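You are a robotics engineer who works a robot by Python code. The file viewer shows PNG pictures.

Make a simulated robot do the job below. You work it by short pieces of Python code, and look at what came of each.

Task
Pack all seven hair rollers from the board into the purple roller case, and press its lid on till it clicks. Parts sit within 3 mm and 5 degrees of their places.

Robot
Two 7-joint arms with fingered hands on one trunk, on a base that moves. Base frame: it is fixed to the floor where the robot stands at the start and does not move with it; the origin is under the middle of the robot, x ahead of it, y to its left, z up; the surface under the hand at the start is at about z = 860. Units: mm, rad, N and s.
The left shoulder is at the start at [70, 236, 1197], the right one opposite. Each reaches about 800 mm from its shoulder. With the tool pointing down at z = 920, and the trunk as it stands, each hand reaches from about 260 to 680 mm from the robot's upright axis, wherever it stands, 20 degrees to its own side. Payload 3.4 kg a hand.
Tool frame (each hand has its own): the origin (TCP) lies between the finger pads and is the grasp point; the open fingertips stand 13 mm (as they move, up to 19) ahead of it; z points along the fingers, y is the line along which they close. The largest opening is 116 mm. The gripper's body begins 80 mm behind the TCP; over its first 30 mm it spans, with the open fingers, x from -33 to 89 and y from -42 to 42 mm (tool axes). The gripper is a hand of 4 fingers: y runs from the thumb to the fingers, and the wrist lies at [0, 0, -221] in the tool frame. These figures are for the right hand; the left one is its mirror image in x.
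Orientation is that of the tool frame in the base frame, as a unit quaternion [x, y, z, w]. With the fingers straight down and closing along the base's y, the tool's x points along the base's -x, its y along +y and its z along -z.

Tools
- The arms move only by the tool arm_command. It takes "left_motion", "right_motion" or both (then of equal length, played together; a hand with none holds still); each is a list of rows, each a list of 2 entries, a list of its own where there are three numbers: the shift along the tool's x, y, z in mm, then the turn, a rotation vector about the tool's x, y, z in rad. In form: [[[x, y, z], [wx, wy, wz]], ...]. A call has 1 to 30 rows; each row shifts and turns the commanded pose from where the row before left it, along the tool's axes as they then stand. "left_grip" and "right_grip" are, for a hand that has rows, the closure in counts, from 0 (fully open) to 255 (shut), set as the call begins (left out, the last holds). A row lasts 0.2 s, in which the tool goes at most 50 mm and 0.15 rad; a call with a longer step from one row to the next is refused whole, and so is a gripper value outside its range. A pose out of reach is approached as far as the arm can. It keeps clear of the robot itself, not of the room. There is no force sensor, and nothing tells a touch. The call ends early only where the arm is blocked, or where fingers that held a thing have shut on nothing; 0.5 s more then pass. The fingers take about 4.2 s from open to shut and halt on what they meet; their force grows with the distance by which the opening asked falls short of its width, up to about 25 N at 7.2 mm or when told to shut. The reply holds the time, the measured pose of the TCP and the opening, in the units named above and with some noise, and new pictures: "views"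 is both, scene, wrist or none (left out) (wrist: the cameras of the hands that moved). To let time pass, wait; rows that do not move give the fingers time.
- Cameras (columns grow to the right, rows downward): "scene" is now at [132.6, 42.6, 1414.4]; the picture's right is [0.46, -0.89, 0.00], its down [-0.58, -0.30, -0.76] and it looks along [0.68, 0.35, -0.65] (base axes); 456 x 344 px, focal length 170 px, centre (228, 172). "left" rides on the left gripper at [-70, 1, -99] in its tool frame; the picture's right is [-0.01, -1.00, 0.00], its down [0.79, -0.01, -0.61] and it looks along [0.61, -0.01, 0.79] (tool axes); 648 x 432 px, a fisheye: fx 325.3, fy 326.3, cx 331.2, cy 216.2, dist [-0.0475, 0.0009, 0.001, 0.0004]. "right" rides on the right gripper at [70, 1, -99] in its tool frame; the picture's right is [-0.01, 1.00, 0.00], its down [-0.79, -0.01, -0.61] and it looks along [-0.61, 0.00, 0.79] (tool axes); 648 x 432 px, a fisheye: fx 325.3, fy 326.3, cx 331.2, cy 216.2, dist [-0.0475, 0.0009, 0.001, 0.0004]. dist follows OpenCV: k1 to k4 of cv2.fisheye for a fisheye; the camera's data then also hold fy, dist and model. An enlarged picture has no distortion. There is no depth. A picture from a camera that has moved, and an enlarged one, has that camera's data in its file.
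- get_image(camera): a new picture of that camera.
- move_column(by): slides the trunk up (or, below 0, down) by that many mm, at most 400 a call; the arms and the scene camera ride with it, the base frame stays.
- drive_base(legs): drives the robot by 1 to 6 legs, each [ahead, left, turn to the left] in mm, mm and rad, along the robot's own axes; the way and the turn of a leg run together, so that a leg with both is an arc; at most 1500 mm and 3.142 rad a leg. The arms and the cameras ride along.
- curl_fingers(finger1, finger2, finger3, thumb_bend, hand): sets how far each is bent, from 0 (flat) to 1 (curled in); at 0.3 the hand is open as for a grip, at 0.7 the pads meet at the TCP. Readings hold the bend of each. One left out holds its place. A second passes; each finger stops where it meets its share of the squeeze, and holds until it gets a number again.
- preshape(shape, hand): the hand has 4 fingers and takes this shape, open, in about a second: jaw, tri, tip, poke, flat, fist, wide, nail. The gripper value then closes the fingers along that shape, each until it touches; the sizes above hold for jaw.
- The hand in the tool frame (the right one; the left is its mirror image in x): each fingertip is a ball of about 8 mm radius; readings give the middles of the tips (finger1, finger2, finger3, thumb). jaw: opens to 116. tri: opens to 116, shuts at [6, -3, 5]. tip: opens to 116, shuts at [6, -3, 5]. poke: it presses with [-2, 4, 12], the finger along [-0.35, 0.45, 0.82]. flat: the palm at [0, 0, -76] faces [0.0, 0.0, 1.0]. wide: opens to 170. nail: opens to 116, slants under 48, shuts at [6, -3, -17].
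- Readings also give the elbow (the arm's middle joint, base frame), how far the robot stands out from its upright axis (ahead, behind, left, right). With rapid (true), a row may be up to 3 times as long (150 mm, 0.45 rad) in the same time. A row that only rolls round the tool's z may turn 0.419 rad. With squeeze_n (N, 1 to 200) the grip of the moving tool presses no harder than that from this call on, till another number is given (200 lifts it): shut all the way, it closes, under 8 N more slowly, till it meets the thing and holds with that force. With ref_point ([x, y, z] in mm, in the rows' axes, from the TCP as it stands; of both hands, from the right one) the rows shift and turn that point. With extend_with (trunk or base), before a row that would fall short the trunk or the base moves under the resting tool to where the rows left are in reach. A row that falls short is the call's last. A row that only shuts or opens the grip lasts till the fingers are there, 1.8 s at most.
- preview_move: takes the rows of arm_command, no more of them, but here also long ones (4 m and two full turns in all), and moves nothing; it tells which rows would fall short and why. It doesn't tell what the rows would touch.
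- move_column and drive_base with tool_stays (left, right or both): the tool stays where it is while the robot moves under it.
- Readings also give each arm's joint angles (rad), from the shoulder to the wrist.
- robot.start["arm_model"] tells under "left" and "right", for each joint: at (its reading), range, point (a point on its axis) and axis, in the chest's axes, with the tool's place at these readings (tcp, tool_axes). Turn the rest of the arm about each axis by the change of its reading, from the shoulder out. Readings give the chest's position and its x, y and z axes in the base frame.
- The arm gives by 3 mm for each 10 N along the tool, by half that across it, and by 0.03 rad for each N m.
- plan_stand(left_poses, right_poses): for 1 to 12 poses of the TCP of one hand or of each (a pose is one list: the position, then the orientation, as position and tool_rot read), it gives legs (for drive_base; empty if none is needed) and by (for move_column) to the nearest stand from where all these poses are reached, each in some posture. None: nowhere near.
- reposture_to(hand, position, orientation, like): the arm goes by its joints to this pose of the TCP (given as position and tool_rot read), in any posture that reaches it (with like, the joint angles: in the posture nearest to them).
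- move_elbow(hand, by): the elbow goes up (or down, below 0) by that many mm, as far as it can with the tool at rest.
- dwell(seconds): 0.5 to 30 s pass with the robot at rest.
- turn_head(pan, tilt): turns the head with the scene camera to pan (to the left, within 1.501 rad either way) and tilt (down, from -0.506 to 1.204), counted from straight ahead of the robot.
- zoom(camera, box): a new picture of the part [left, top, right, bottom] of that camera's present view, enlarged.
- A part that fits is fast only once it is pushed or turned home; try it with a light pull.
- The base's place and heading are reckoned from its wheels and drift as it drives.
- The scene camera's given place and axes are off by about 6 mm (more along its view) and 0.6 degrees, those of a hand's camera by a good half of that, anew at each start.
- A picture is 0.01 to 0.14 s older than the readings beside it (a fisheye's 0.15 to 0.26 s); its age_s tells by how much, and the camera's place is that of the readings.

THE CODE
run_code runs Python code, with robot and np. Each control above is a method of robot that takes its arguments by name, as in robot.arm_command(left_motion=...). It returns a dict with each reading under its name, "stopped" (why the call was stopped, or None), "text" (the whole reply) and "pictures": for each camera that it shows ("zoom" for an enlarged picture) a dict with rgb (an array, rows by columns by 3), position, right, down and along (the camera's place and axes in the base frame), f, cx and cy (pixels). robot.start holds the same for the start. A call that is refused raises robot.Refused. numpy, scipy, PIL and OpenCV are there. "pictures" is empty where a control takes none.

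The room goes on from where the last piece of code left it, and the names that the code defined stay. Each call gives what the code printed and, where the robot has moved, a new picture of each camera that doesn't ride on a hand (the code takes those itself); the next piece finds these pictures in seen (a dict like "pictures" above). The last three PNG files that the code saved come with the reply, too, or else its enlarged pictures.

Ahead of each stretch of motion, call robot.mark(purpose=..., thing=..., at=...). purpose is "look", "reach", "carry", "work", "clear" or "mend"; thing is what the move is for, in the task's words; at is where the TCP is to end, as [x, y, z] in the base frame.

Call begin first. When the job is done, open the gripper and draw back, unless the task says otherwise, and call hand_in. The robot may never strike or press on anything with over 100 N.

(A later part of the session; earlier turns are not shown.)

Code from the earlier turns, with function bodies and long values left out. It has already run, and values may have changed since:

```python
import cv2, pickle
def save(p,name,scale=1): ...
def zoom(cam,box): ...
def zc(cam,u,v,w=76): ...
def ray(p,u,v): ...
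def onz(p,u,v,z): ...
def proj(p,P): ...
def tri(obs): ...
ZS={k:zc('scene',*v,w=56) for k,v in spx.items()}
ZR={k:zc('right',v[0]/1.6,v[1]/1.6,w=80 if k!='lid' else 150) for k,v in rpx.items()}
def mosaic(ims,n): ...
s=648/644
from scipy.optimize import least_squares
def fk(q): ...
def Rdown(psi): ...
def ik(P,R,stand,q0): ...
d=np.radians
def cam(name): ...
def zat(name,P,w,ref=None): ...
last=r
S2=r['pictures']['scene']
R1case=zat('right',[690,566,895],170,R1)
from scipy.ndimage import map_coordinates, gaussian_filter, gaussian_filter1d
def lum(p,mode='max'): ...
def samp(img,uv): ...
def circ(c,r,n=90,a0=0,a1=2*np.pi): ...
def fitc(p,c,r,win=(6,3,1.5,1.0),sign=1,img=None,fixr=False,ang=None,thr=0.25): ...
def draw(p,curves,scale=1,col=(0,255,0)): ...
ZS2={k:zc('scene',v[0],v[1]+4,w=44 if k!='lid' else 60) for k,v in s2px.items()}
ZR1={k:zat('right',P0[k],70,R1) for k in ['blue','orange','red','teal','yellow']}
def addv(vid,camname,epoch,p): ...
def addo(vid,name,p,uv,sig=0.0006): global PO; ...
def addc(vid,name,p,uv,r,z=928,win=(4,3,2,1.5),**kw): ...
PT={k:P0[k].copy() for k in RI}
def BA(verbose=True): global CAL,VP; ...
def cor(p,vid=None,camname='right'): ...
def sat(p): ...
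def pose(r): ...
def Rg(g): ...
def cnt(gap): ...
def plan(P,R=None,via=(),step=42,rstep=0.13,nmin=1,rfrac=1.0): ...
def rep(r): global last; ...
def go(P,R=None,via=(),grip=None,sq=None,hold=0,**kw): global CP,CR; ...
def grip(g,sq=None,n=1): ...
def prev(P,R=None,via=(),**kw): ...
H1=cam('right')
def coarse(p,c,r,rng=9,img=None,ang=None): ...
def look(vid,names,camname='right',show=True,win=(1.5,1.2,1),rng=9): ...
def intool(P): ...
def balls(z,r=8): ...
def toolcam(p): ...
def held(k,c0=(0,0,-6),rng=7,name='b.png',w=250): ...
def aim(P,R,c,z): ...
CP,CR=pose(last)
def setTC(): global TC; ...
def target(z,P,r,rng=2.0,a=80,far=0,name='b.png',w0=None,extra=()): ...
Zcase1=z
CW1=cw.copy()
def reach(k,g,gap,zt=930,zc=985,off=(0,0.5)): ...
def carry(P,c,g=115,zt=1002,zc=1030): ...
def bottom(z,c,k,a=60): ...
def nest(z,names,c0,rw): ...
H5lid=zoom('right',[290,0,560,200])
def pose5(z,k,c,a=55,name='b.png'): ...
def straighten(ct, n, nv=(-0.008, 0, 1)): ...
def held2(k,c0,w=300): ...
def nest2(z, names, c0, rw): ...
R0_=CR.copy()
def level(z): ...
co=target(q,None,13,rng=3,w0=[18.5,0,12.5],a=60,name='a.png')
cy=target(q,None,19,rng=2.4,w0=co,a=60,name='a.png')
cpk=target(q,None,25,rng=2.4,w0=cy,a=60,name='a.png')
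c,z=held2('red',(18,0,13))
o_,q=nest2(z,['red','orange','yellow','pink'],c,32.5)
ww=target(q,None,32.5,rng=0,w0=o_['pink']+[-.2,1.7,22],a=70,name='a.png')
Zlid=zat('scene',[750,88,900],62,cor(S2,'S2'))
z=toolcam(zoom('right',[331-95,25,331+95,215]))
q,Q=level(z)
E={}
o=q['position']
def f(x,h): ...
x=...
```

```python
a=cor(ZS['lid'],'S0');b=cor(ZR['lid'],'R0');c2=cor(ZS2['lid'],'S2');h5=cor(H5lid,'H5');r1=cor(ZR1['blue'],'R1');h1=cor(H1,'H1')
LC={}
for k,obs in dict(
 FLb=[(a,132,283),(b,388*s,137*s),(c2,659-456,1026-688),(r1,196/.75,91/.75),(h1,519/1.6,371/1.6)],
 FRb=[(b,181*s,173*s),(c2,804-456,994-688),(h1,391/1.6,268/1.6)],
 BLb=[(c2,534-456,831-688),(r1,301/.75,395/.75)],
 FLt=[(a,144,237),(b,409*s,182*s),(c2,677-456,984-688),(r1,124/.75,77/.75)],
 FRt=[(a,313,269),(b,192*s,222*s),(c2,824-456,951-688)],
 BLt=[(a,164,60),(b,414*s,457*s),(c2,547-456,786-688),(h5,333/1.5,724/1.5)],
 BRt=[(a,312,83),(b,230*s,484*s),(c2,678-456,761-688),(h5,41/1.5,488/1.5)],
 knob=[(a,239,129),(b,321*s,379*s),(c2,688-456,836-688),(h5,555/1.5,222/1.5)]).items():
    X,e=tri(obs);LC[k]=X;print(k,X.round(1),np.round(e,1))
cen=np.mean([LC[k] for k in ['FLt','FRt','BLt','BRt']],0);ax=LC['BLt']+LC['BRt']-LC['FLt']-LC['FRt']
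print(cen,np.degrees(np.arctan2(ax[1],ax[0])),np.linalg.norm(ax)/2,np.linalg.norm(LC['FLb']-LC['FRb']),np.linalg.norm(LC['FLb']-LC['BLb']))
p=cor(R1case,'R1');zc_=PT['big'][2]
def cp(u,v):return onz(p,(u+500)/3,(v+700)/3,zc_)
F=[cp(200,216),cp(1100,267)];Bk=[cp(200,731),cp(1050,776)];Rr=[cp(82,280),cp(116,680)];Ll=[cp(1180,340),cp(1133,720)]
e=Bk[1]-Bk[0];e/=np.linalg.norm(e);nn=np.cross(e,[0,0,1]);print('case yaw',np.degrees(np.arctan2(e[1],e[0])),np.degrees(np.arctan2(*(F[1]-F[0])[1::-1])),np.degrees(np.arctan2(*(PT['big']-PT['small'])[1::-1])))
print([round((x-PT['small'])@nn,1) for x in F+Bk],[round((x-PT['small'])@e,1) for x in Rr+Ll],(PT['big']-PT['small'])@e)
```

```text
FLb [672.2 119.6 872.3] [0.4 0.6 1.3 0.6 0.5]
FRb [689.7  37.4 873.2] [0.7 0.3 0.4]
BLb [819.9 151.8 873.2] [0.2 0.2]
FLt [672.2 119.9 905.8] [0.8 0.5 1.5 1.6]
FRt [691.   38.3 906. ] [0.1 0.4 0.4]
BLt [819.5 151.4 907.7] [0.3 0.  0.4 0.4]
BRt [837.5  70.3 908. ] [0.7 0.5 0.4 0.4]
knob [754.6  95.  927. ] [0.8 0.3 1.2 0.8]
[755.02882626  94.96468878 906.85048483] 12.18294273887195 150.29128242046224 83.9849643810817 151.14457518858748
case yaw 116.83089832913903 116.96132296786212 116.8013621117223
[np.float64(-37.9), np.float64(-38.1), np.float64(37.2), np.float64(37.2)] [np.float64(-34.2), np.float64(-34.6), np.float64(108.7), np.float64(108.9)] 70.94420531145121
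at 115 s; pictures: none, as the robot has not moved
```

```python
Zref=toolcam(zoom('right',[331-200,0,331+200,300]));Zref,_=level(Zref);Wref=np.r_[x[8:10],x[10]+22];CPref=CP.copy()
LID=np.array([754.8,95.0,907.]);robot.mark(purpose='reach',thing='lid of the roller case',at=[739,92,899])
T=aim(LID,Rg(12.2),[-16,0],945);e=np.r_[(T-CP)[:2],0];e/=np.linalg.norm(e)
via=[CP+[0,0,25],np.r_[CP[:2],995]+30*e,np.r_[T[:2],1000]-50*e]
prev(T,Rg(12.2),via=via,step=38)
go(T,Rg(12.2),via=via,step=38,grip=0,sq=200)
rep(robot.preshape(shape='jaw',hand='right'))
z=toolcam(zoom('right',[331-200,0,331+200,400]))
def rect(cx,cy,yaw,L,W,zz,n=25):
    t=np.linspace(-.5,.5,n);P=np.r_[np.c_[t*L,0*t+W/2],np.c_[t*L,0*t-W/2],np.c_[0*t+L/2,t*W],np.c_[0*t-L/2,t*W]]
    c_,s_=np.cos(yaw),np.sin(yaw);return np.c_[cx+c_*P[:,0]-s_*P[:,1],cy+s_*P[:,0]+c_*P[:,1],0*P[:,0]+zz]
save(draw(z,[rect(-16,0,0,151,84,36.5)],1.5),'a.png')
Zsc=zat('scene',[691,583,915],56,cor(S2,'S2'));save(Zsc,'b.png',2)
```

```text
every row is in reach
right fingertips at the last pose, as now bent (base frame): [[715.0, 111.0, 939.0], [752.0, 119.0, 939.0], [763.0, 71.0, 939.0], [726.0, 62.0, 939.0]]
t 120.4 stop None pos [740.1  90.7 943.1] err [ 0.9 -0.9 -1.9] rot err [2. 2. 2.] gap 115.2 
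  tips [[19.6, 65.9, 3.3], [-19.0, 65.5, 2.9], [-18.3, -66.1, 4.3], [18.7, -65.5, 4.8]] 
  q [1.319, 1.672, -1.435, 1.71, -1.559, 1.454, 1.936] elbow [470.0, -50.7, 1198.4] chest [148.0, 349.6, 1198.7]
t 121.3 stop None pos [740.1  90.9 943.1] err [ 0.9 -0.7 -1.9] rot err [2. 2. 2.] gap 115.2 
  tips [[19.6, 65.9, 3.3], [-19.0, 65.5, 2.9], [-18.3, -66.1, 4.3], [18.7, -65.5, 4.8]] 
  q [1.319, 1.672, -1.435, 1.71, -1.559, 1.454, 1.936] elbow [470.0, -50.7, 1198.4] chest [147.9, 349.6, 1198.7]
at 121 s; pictures: scene, a.png, b.png
```

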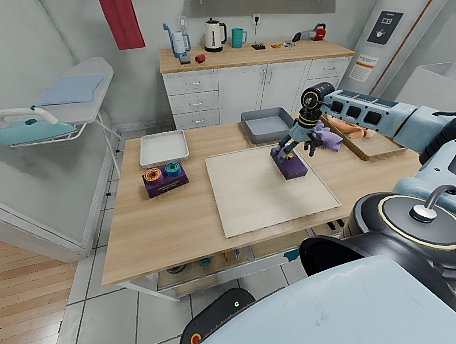

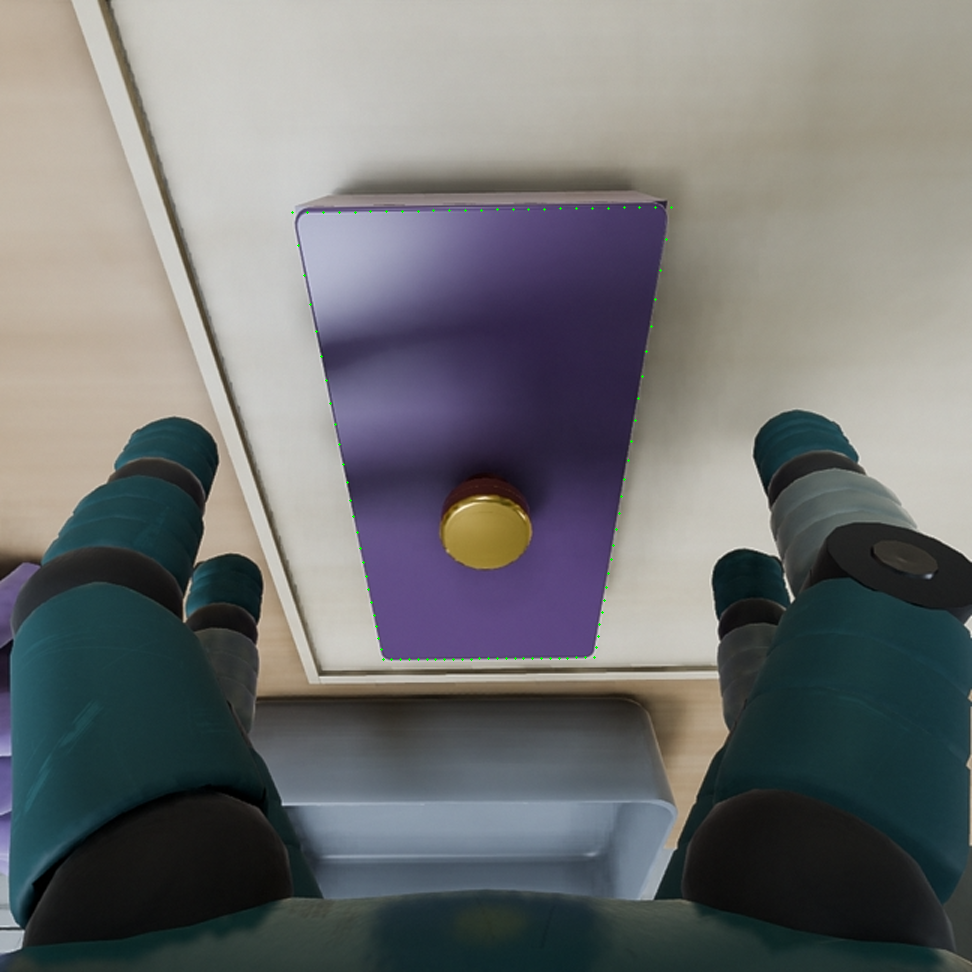

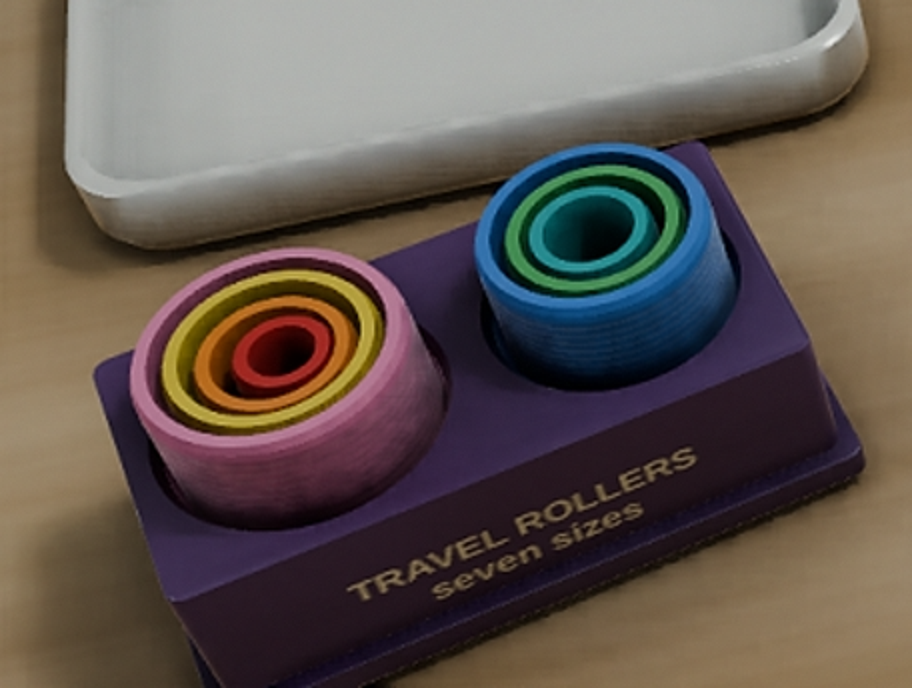

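```python
go(CP+[0,0,-47.5],grip=cnt(98),step=18)
grip(cnt(70),sq=22)
z=toolcam(zoom('right',[331-200,0,331+200,400]))
save(draw(z,[rect(-16,0,0,151,84,-11),rect(-16,0,0,151,84,23)[50:75]],1.5),'a.png')
```

```text
t 122.7 stop None pos [739.7  89.2 896.2] err [ 0.5 -2.4 -1.3] rot err [3. 6. 2.] gap 98.1 
  tips [[19.3, 57.8, 3.5], [-19.1, 58.3, 3.9], [-19.2, -57.2, 4.2], [17.8, -57.1, 5.2]] 
  q [1.241, 1.637, -1.497, 1.674, -1.571, 1.316, 1.934] elbow [479.9, -47.0, 1197.6] chest [148.2, 349.5, 1198.7]
t 123.7 stop None pos [739.5  89.4 896.7] err [ 0.3 -2.2 -0.8] rot err [4. 4. 2.] gap 77.8 
  tips [[19.6, 47.1, 5.1], [-19.2, 46.7, 5.0], [-19.3, -46.4, 5.3], [18.1, -46.4, 5.2]] 
  q [1.243, 1.639, -1.497, 1.676, -1.571, 1.316, 1.934] elbow [479.9, -47.0, 1197.6] chest [147.9, 349.5, 1198.7]
at 124 s; pictures: scene, a.png
```

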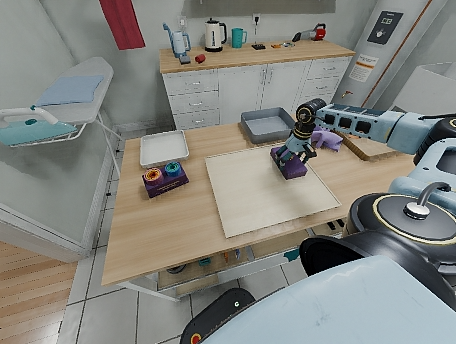

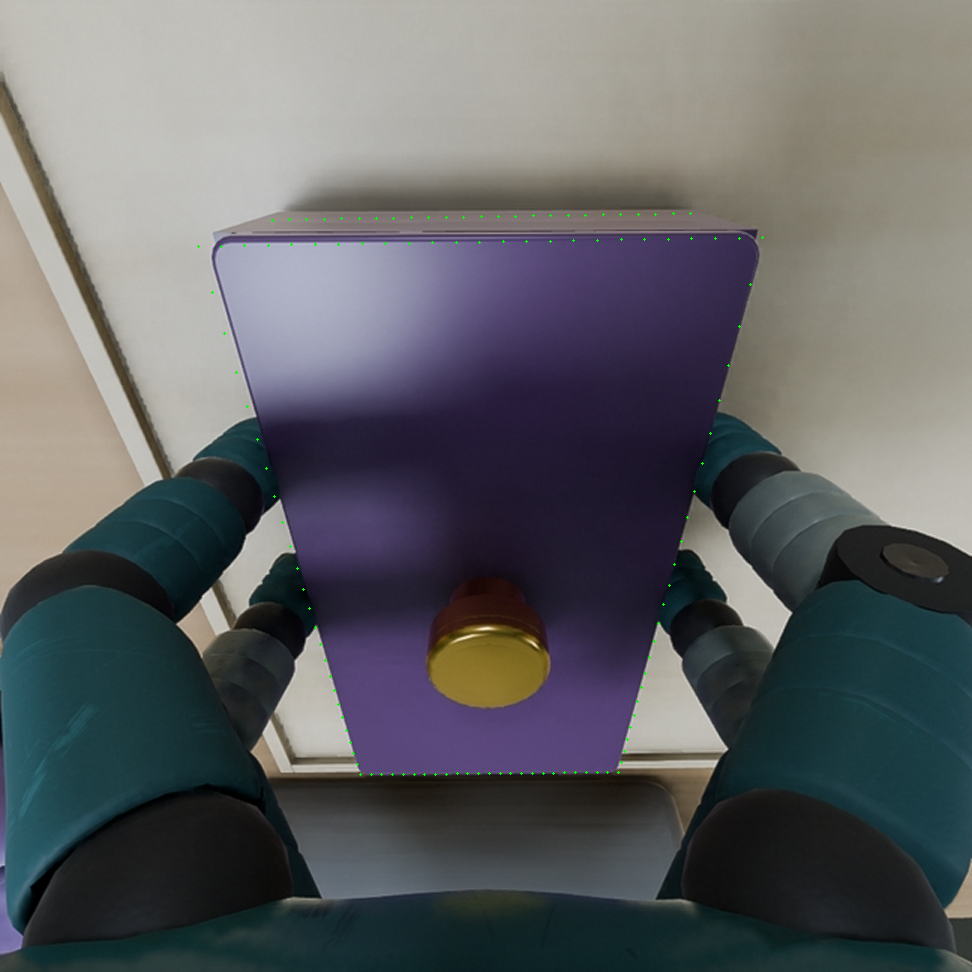

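```python
robot.mark(purpose='carry',thing='lid of the roller case',at=[698,569,930])
CASE=np.array([691.2,583.0,912.2])
T=aim(CASE,Rg(116.9),[-15.5,0.7],967);e=np.r_[(T-CP)[:2],0];e/=np.linalg.norm(e)
go(T,Rg(116.9),via=[CP+[0,0,55],np.r_[CP[:2],990]+30*e,np.r_[T[:2],995]-30*e],step=32)
z=toolcam(zoom('right',[331-200,0,331+200,400]));Zh=z
save(draw(z,[rect(-15.5,0.7,0,150.5,82,-11)],1.5),'a.png')
zn=toolcam(zoom('right',[331-170,0,331+170,90]));save(zn,'b.png',2)
zs=zat('scene',[691,583,920],66,cor(S2,'S2'));save(zs,'c.png',2)
```

```text
t 129.7 stop None pos [699.7 567.6 966.2] err [ 0.9 -1.9 -0.8] rot err [-0.  7.  1.] gap 77.6 
  tips [[19.6, 47.1, 5.1], [-19.2, 46.7, 5.0], [-19.3, -46.4, 5.3], [18.9, -46.6, 5.2]] 
  q [1.501, 0.271, -1.466, 1.007, -1.669, 1.607, 0.803] elbow [582.4, 283.8, 1180.3] chest [149.0, 350.8, 1196.7]
at 130 s; pictures: scene, a.png, b.png, c.png
```

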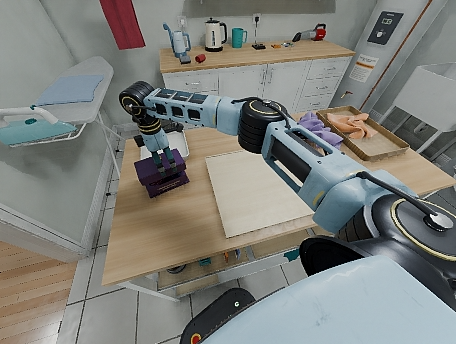

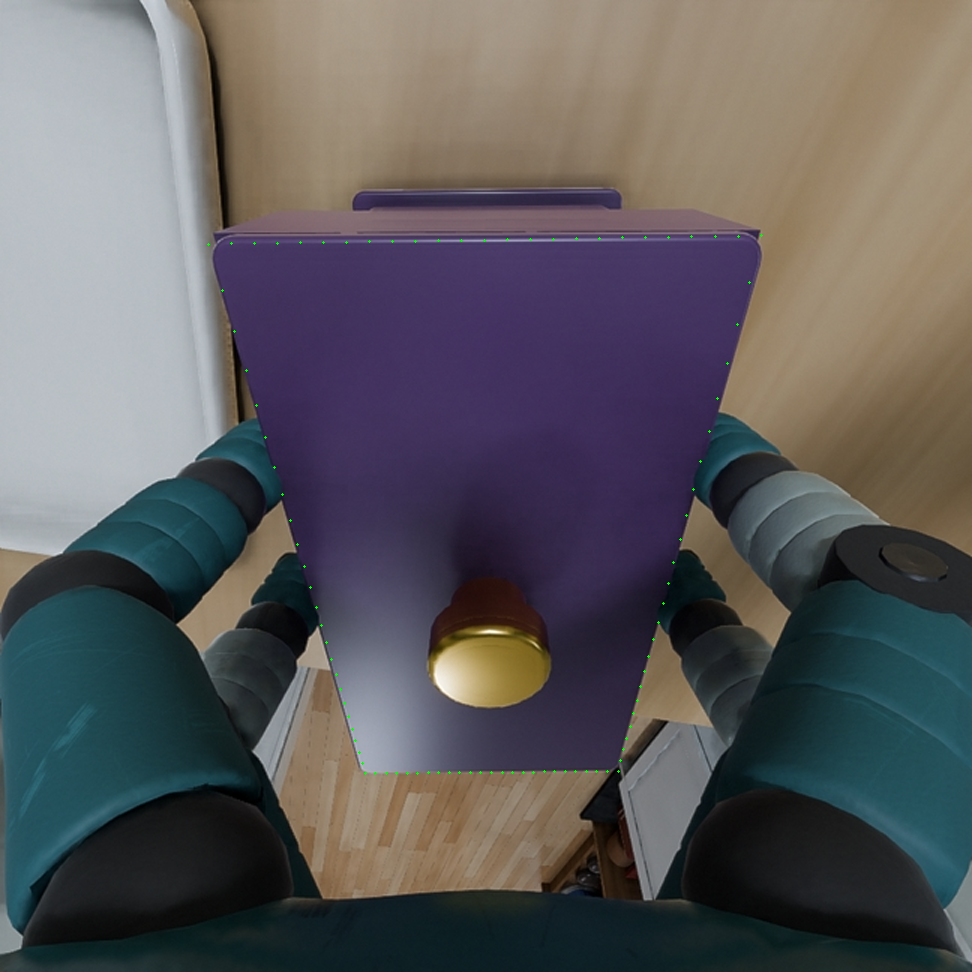

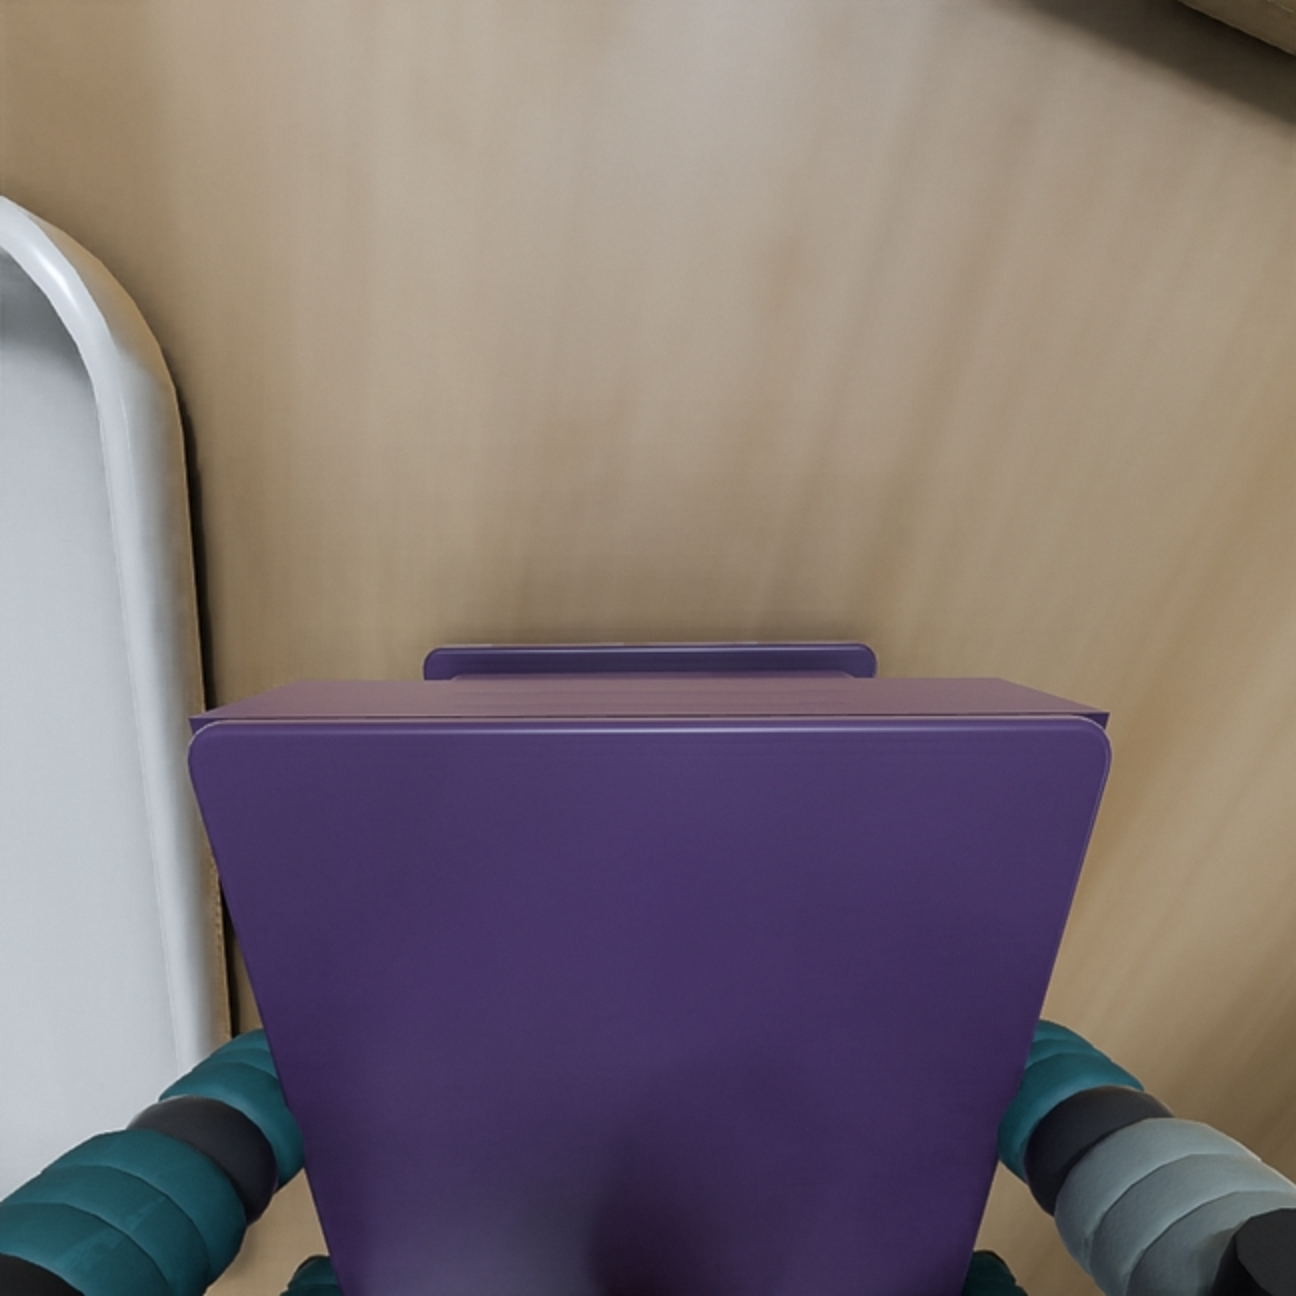

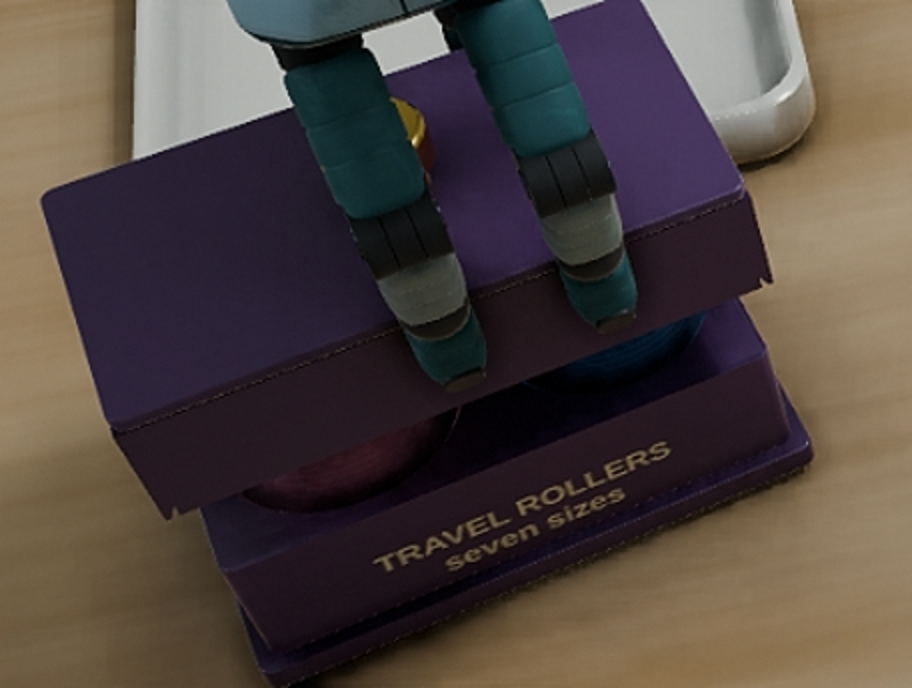

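```python
def edge(p,A,B,nrm,w=1.5,n=25,img=None,sign=1):
    a=p['rgb'].astype(float);img=gaussian_filter((a[...,1]-a[...,2]),0.6) if img is None else img
    out=[]
    for t in np.linspace(0,1,n):
        P=np.array(A,float)*(1-t)+np.array(B,float)*t;rr=np.linspace(-w,w,61)
        v=samp(img,proj(p,P+rr[:,None]*np.array(nrm,float)));g=sign*np.gradient(gaussian_filter1d(v,2));out.append(P+rr[np.nanargmax(g)]*np.array(nrm,float))
    return np.array(out)
# case model from an earlier close view
Z1=Zcase1;zt=62.6
for nm,uv,h in [('top L',(217,140),1),('top R',(749,105),1),('top near L',(260,109),0.5),('top near R',(700,85),0.5),('pl L',(231,48),38.5),('pl R',(730,25),38.5),('pl near L',(270,22),38.5),('pl near R',(690,3),38.5),('body bot L',(270,45),38),('body bot R',(690,27),38)]:
    print(nm,(onz(Z1,uv[0]/1.5,uv[1]/1.5,zt+h)-[CW1[0],CW1[1],0]).round(2))
ztop=intool(CASE)[2];print('case top z',ztop)
for nm,uv,zz_ in [('pl L',(423.5,668),ztop+38.5),('pl R',(877,665),ztop+38.5),('pl near L',(450,647.5),ztop+38.5),('pl near R',(850,644),ztop+38.5),('body bot L',(470,675),ztop+38),('body bot R',(835,672),ztop+38),('lid bot L',(298,681),23),('lid bot R',(1002,678),23),('lid wall L',(190,716),-8),('lid wall R',(1109,712),-8)]:
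    print(nm,onz(zn,uv[0]/2,uv[1]/2,zz_).round(2))
for sgn in (-1,1):
    E1=np.r_[edge(Zh,[52,sgn*41+.7,-10],[32,sgn*41+.7,-10],[0,sgn,0],img=lum(Zh,'mean')),edge(Zh,[-50,sgn*41+.7,-10],[-85,sgn*41+.7,-10],[0,sgn,0])]
    print('side',np.median(E1[:25],0).round(2),np.median(E1[25:],0).round(2))
print('far',np.median(edge(Zh,[-91,-30,-10.5],[-91,30,-10.5],[-1,0,0],w=3),0))
zsc=cor(zs,'S2');p,R=pose(last);e=np.array([np.cos(d(116.9)),np.sin(d(116.9)),0]);ny=np.array([-e[1],e[0],0])
def onplane(p,uv,off):
    o,dd=ray(p,uv[0]/2,uv[1]/2);X=o+dd*((CASE+off*ny-o)@ny)/(dd@ny);return round((X-CASE)@e,1),round(X[2],1)
print('lid',[onplane(zsc,uv,41) for uv in [(112,434),(168,520),(750,192),(773,281)]])
print('case',[onplane(zsc,uv,37.5) for uv in [(222,573),(767,351),(268,650),(791,442)]])
```

```text
top L [ 29.03 -38.91  63.6 ]
top R [32.69 36.68 63.6 ]
top near L [ 33.21 -32.07  63.1 ]
top near R [35.49 29.42 63.1 ]
pl L [ 34.07 -43.07 101.1 ]
pl R [ 36.41  40.31 101.1 ]
pl near L [ 37.88 -36.   101.1 ]
pl near R [ 39.75  33.34 101.1 ]
body bot L [ 34.53 -36.38 100.6 ]
body bot R [ 36.29  33.61 100.6 ]
case top z 54.0555974073841
pl L [ 57.05 -40.31  92.56]
pl R [56.41 43.26 92.56]
pl near L [ 60.12 -34.95  92.56]
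pl near R [59.69 37.88 92.56]
body bot L [ 55.89 -31.8   92.06]
body bot R [55.47 35.56 92.06]
lid bot L [ 61.02 -40.43  23.  ]
lid bot R [60.21 42.95 23.  ]
lid wall L [ 61.01 -40.37  -8.  ]
lid wall R [60.22 42.6  -8.  ]
side [ 42.   -41.15 -10.  ] [-67.5 -41.6 -10. ]
side [ 42.  43. -10.] [-67.5  41.9 -10. ]
far [-91.3   0.  -10.5]
lid [(np.float64(75.0), np.float64(975.3)), (np.float64(74.8), np.float64(942.1)), (np.float64(-76.7), np.float64(974.9)), (np.float64(-76.5), np.float64(941.8))]
case [(np.float64(71.6), np.float64(913.2)), (np.float64(-70.9), np.float64(913.4)), (np.float64(72.1), np.float64(878.5)), (np.float64(-70.5), np.float64(873.8))]
at 130 s; pictures: none, as the robot has not moved
```

```python
dl=CR@np.array([-1.0,0.9,0])
go(CP+dl+[0,0,-26],via=[CP+dl+[0,0,-5]],step=6)
def lidpics():
    global zn,zs,zsc
    zn=toolcam(zoom('right',[331-170,0,331+170,90]));save(zn['rgb'][260:420,60:590],'b.png',3)
    zs=zat('scene',[691,583,915],62,cor(S2,'S2'));zsc=cor(zs,'S2');save(255*(zs['rgb']/255.)**.7,'c.png',2.5)
def plinth(zp,x0=60,y0=1.2):
    N_=edge(zn,[x0,y0-30,zp],[x0,y0+30,zp],[1,0,0],w=2.5);k=np.polyfit(N_[:,1],N_[:,0],1);xn=np.polyval(k,y0)
    l=np.median(edge(zn,[xn-3.2,y0-42,zp],[xn-2.6,y0-42,zp],[0,-1,0],w=3)[:,1]);r_=np.median(edge(zn,[xn-3.6,y0+42,zp],[xn-3.0,y0+42,zp],[0,1,0],w=3)[:,1])
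    print('plinth near x',round(xn,2),'yaw',round(-np.degrees(k[0]),2),'y mid',round((l+r_)/2,2),'width',round(r_-l,2))
lidpics();plinth(66.5)
```

```text
t 131.2 stop None pos [698.9 568.5 941.3] err [ 1.3 -1.5  0.3] rot err [-0.  7.  3.] gap 77.6 
  tips [[19.6, 47.1, 5.1], [-19.2, 46.7, 5.0], [-19.3, -46.4, 5.3], [18.9, -46.6, 5.2]] 
  q [1.461, 0.262, -1.482, 0.997, -1.686, 1.564, 0.799] elbow [582.8, 284.8, 1168.2] chest [149.1, 350.9, 1196.7]
plinth near x 61.38 yaw 0.27 y mid 1.55 width 82.7
at 131 s; pictures: scene, b.png, c.png
```

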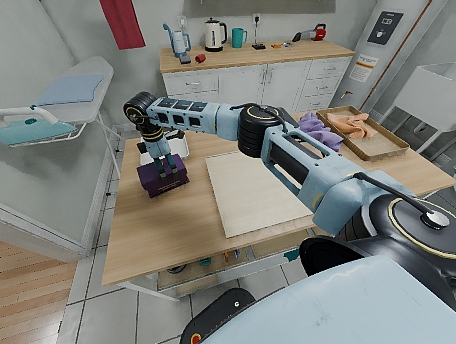

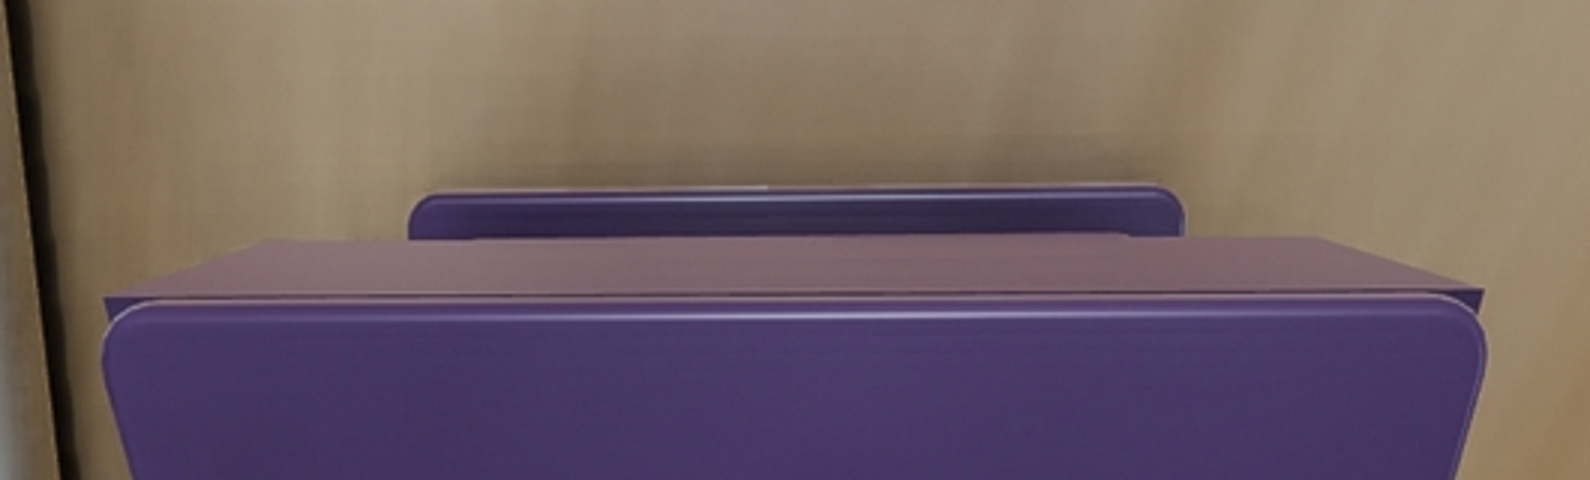

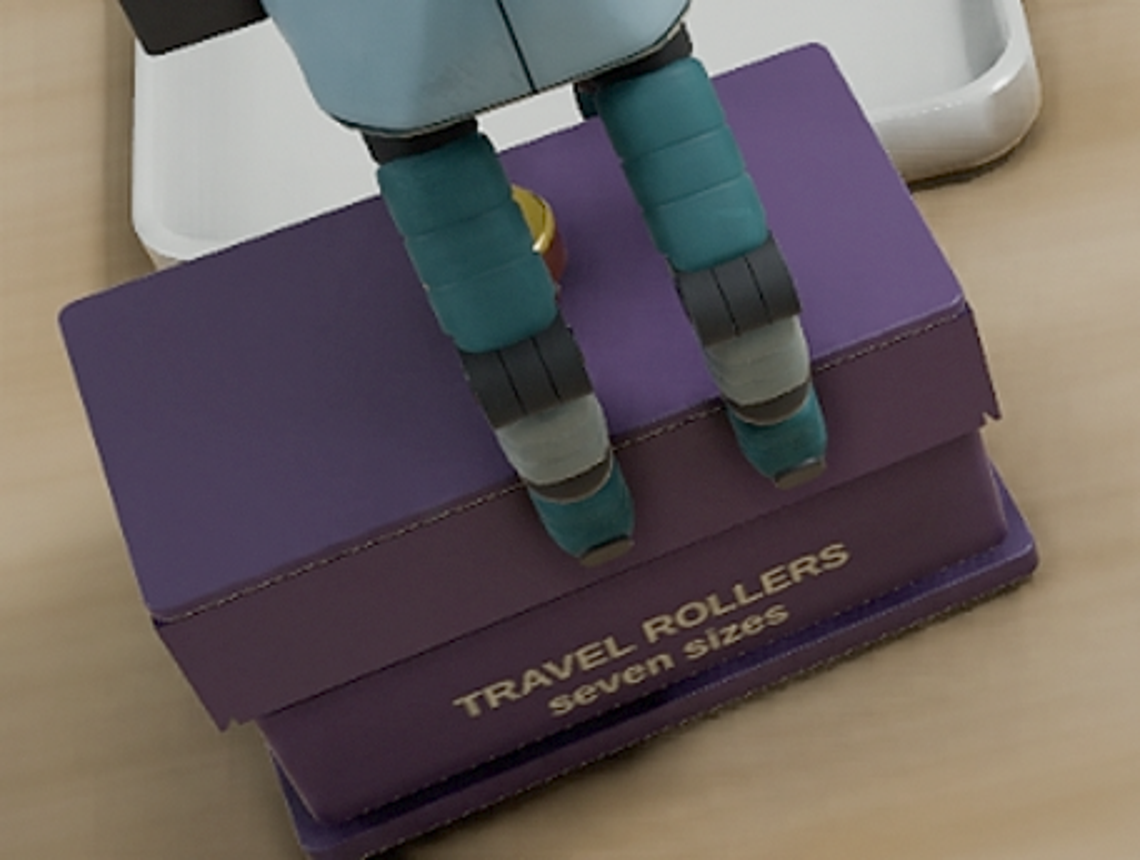

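```python
robot.mark(purpose='work',thing='lid of the roller case',at=[698,569,926])
dl=CR@np.array([0.5,0.5,0])
go(CP+dl+[0,0,-11],via=[CP+dl+[0,0,-2]],step=3)
lidpics();plinth(57)
```

```text
t 132.4 stop None pos [697.9 568.4 929. ] err [ 0.5 -0.9 -1. ] rot err [0. 4. 3.] gap 77.5 
  tips [[19.6, 47.1, 5.1], [-19.2, 46.7, 5.0], [-19.3, -46.4, 5.3], [18.9, -46.6, 5.2]] 
  q [1.443, 0.262, -1.491, 0.995, -1.695, 1.545, 0.799] elbow [583.5, 285.1, 1165.5] chest [146.9, 351.5, 1197.1]
plinth near x 60.53 yaw 0.29 y mid 0.2 width 83.8
at 132 s; pictures: scene, b.png, c.png
```

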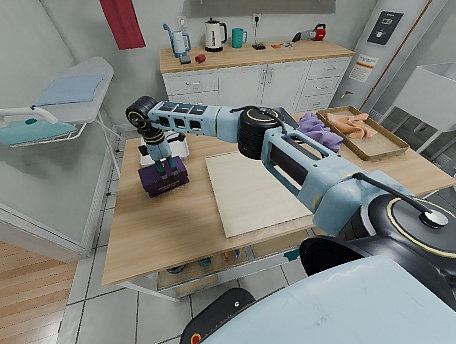

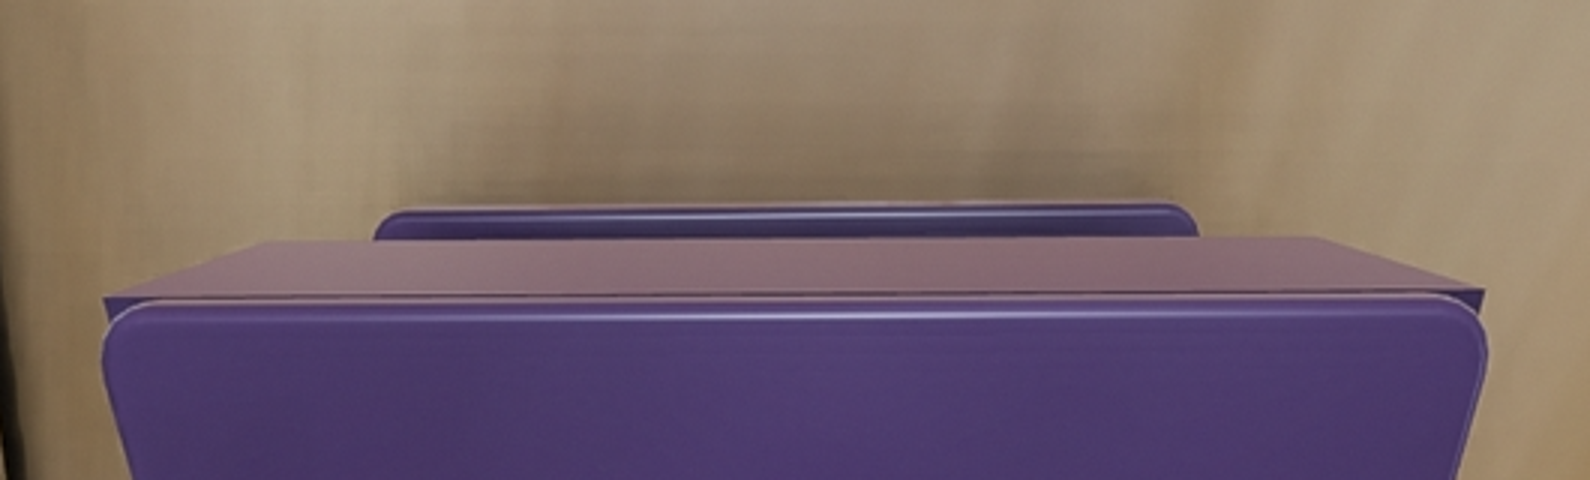

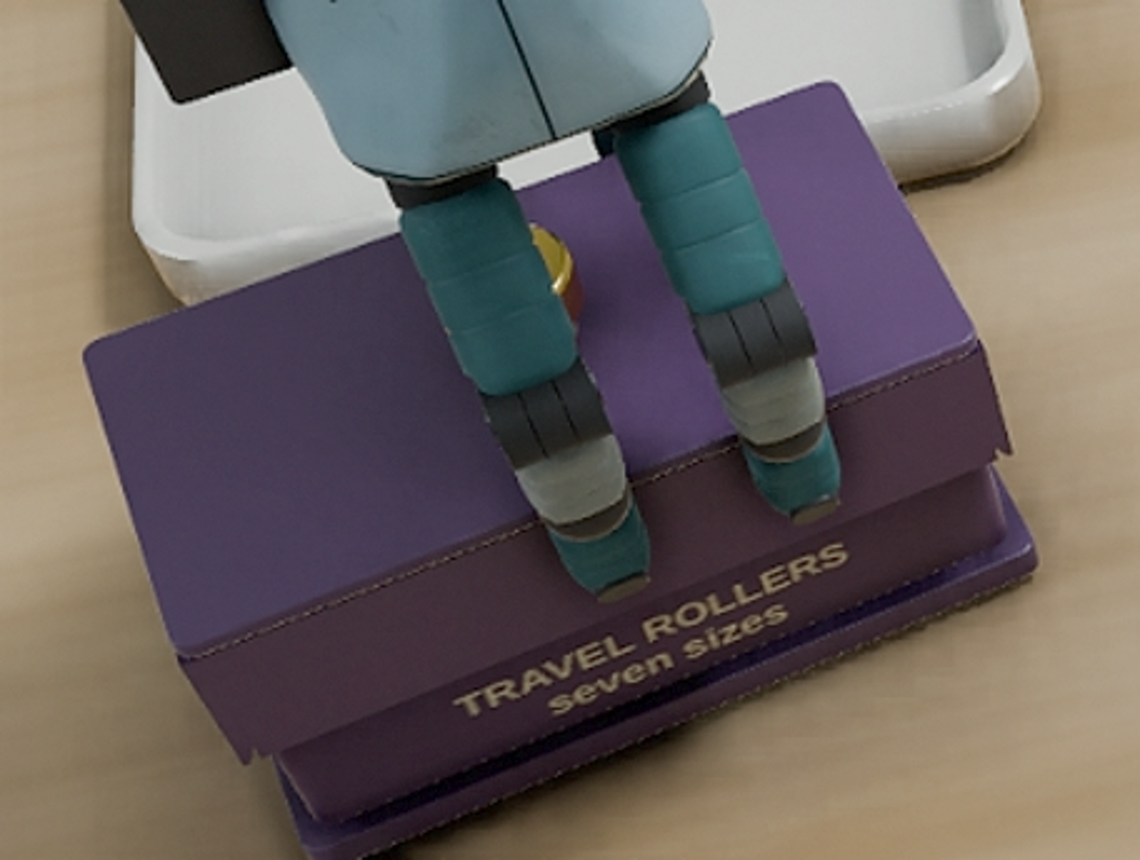

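```python
ZL0=zs
def track(ref,cur,uv,h=22):
    u,v=int(uv[0]/2.5),int(uv[1]/2.5);f=lambda p:cv2.resize(np.float32(p['rgb']),None,fx=4,fy=4,interpolation=cv2.INTER_CUBIC)
    A_,B_=f(ref),f(cur);hh=h*2;t=A_[4*v-hh:4*v+hh,4*u-hh:4*u+hh];m=60
    S_=B_[4*v-hh-m:4*v+hh+m,4*u-hh-m:4*u+hh+m];r=cv2.matchTemplate(S_,t,cv2.TM_CCOEFF_NORMED);j,i=np.unravel_index(r.argmax(),r.shape);return ((i-m)/4,(j-m)/4)
def lidtrack():
    print('px per mm down',(proj(zsc,CASE+[0,0,26])-proj(zsc,CASE+[0,0,27])).round(2))
    for nm,uv in [('lid BL',(88,350)),('lid BR',(832,86)),('lid FL',(180,658)),('lid FR',(980,340)),('plinth',(1035,565)),('tray',(1030,60))]:print(' ',nm,np.array(track(ZL0,zs,uv)))
go(CP+CR@np.array([0,-0.6,0])+[0,0,-9],step=2)
lidpics();plinth(54.5);lidtrack()
```

```text
t 133.8 stop None pos [696.3 568.1 928.6] err [-1.6 -1.5  7.6] rot err [1. 6. 3.] gap 76.8 
  tips [[19.6, 47.1, 5.1], [-19.2, 46.7, 5.0], [-19.3, -46.4, 5.3], [18.6, -46.1, 4.5]] 
  q [1.438, 0.253, -1.491, 0.974, -1.695, 1.538, 0.789] elbow [577.8, 285.4, 1162.9] chest [144.8, 349.9, 1197.2]
plinth near x 60.87 yaw 0.15 y mid 0.75 width 83.1
px per mm down [[0.59 1.36]]
  lid BL [1.25 1.5 ]
  lid BR [-0.25  1.75]
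  lid FL [1.  0.5]
  lid FR [-0.5   1.25]
  plinth [-1.25 -0.75]
Traceback (most recent call last):
  File "code64", line 11, in <module>
    lidpics();plinth(54.5);lidtrack()
                           ~~~~~~~~^^
  File "code64", line 9, in lidtrack
    for nm,uv in [('lid BL',(88,350)),('lid BR',(832,86)),('lid FL',(180,658)),('lid FR',(980,340)),('plinth',(1035,565)),('tray',(1030,60))]:print(' ',nm,np.array(track(ZL0,zs,uv)))
                                                                                                                                                                    ~~~~~^^^^^^^^^^^
  File "code64", line 6, in track
    S_=B_[4*v-hh-m:4*v+hh+m,4*u-hh-m:4*u+hh+m];r=cv2.matchTemplate(S_,t,cv2.TM_CCOEFF_NORMED);j,i=np.unravel_index(r.argmax(),r.shape);return ((i-m)/4,(j-m)/4)
                                                 ~~~~~~~~~~~~~~~~~^^^^^^^^^^^^^^^^^^^^^^^^^^^
cv2.error: OpenCV(4.12.0) /io/opencv/modules/imgproc/src/templmatch.cpp:1179: error: (-215:Assertion failed) _img.size().height <= _templ.size().height && _img.size().width <= _templ.size().width in function 'matchTemplate'
at 134 s; pictures: scene, b.png, c.png
```

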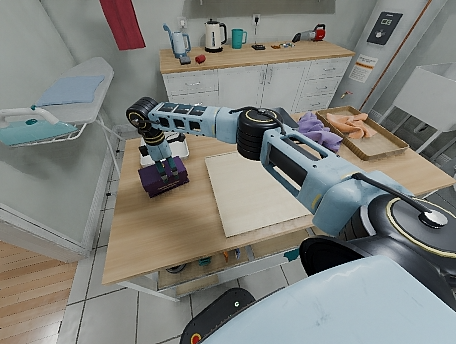

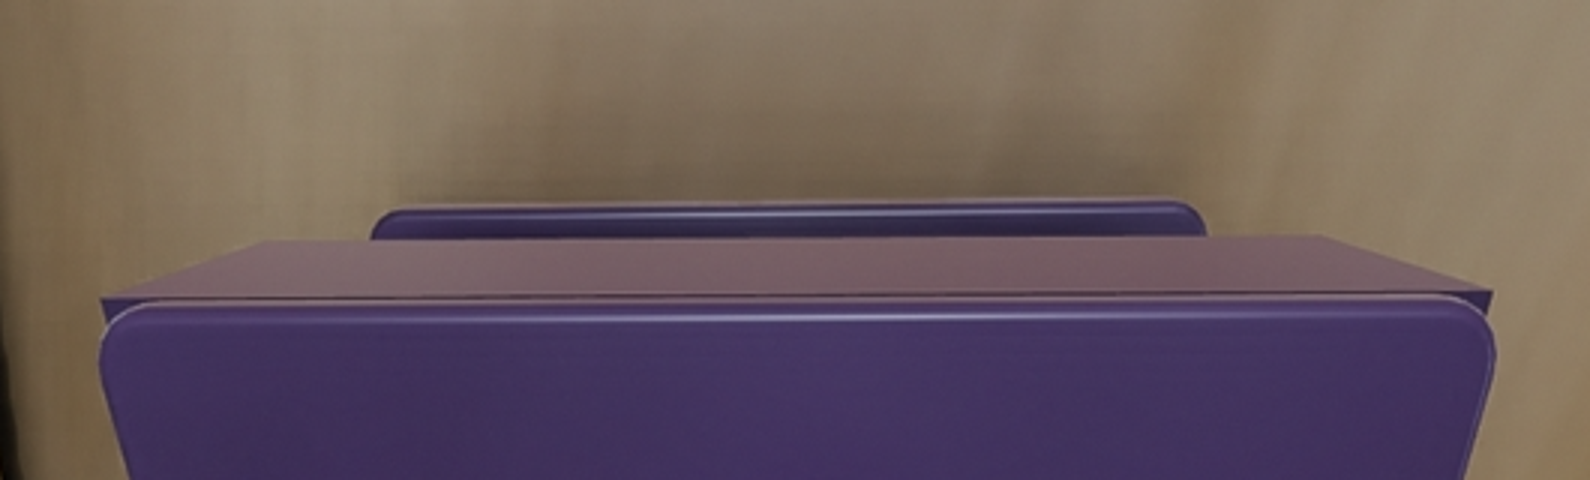

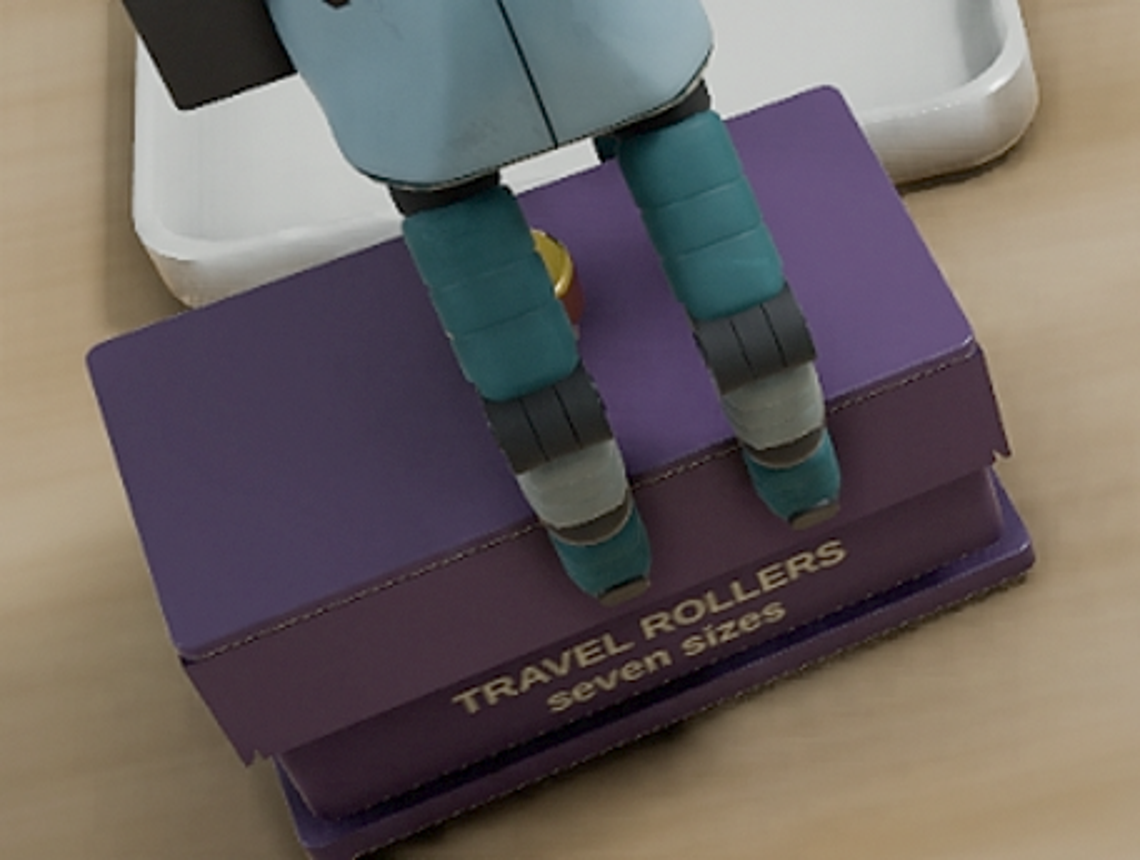

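```python
def lidtrack():
    for nm,uv in [('lid BL',(88,350)),('lid BR',(832,86)),('lid FL',(180,658)),('lid FR',(980,340)),('plinth',(1035,565)),('text',(640,670)),('tray R',(1030,110)),('tray L',(150,245))]:print(' ',nm,np.array(track(ZL0,zs,uv)))
lidtrack()
go(CP+[0,0,-3.5],step=1.5)
lidpics();plinth(54.5);lidtrack()
```

```text
lid BL [1.25 1.5 ]
  lid BR [-0.25  1.75]
  lid FL [1.  0.5]
  lid FR [-0.5   1.25]
  plinth [-1.25 -0.75]
  text [-0.75 -1.  ]
  tray R [-1.  0.]
  tray L [0.25 0.  ]
t 134.5 stop None pos [696.3 568.1 928.4] err [-1.6 -1.5 10.9] rot err [3. 5. 3.] gap 76.5 
  tips [[19.6, 47.1, 5.1], [-19.2, 46.7, 5.0], [-19.3, -46.4, 5.3], [18.6, -46.1, 4.5]] 
  q [1.438, 0.251, -1.491, 0.969, -1.695, 1.536, 0.784] elbow [578.9, 288.2, 1162.1] chest [143.9, 349.8, 1195.9]
plinth near x 60.83 yaw 0.17 y mid 0.55 width 83.3
  lid BL [1.5  1.25]
  lid BR [-0.25  1.75]
  lid FL [1.25 0.  ]
  lid FR [-0.75  1.  ]
  plinth [-1.5 -1. ]
  text [-0.75 -1.5 ]
  tray R [-1.  0.]
  tray L [0.5 0. ]
at 135 s; pictures: scene, b.png, c.png
```

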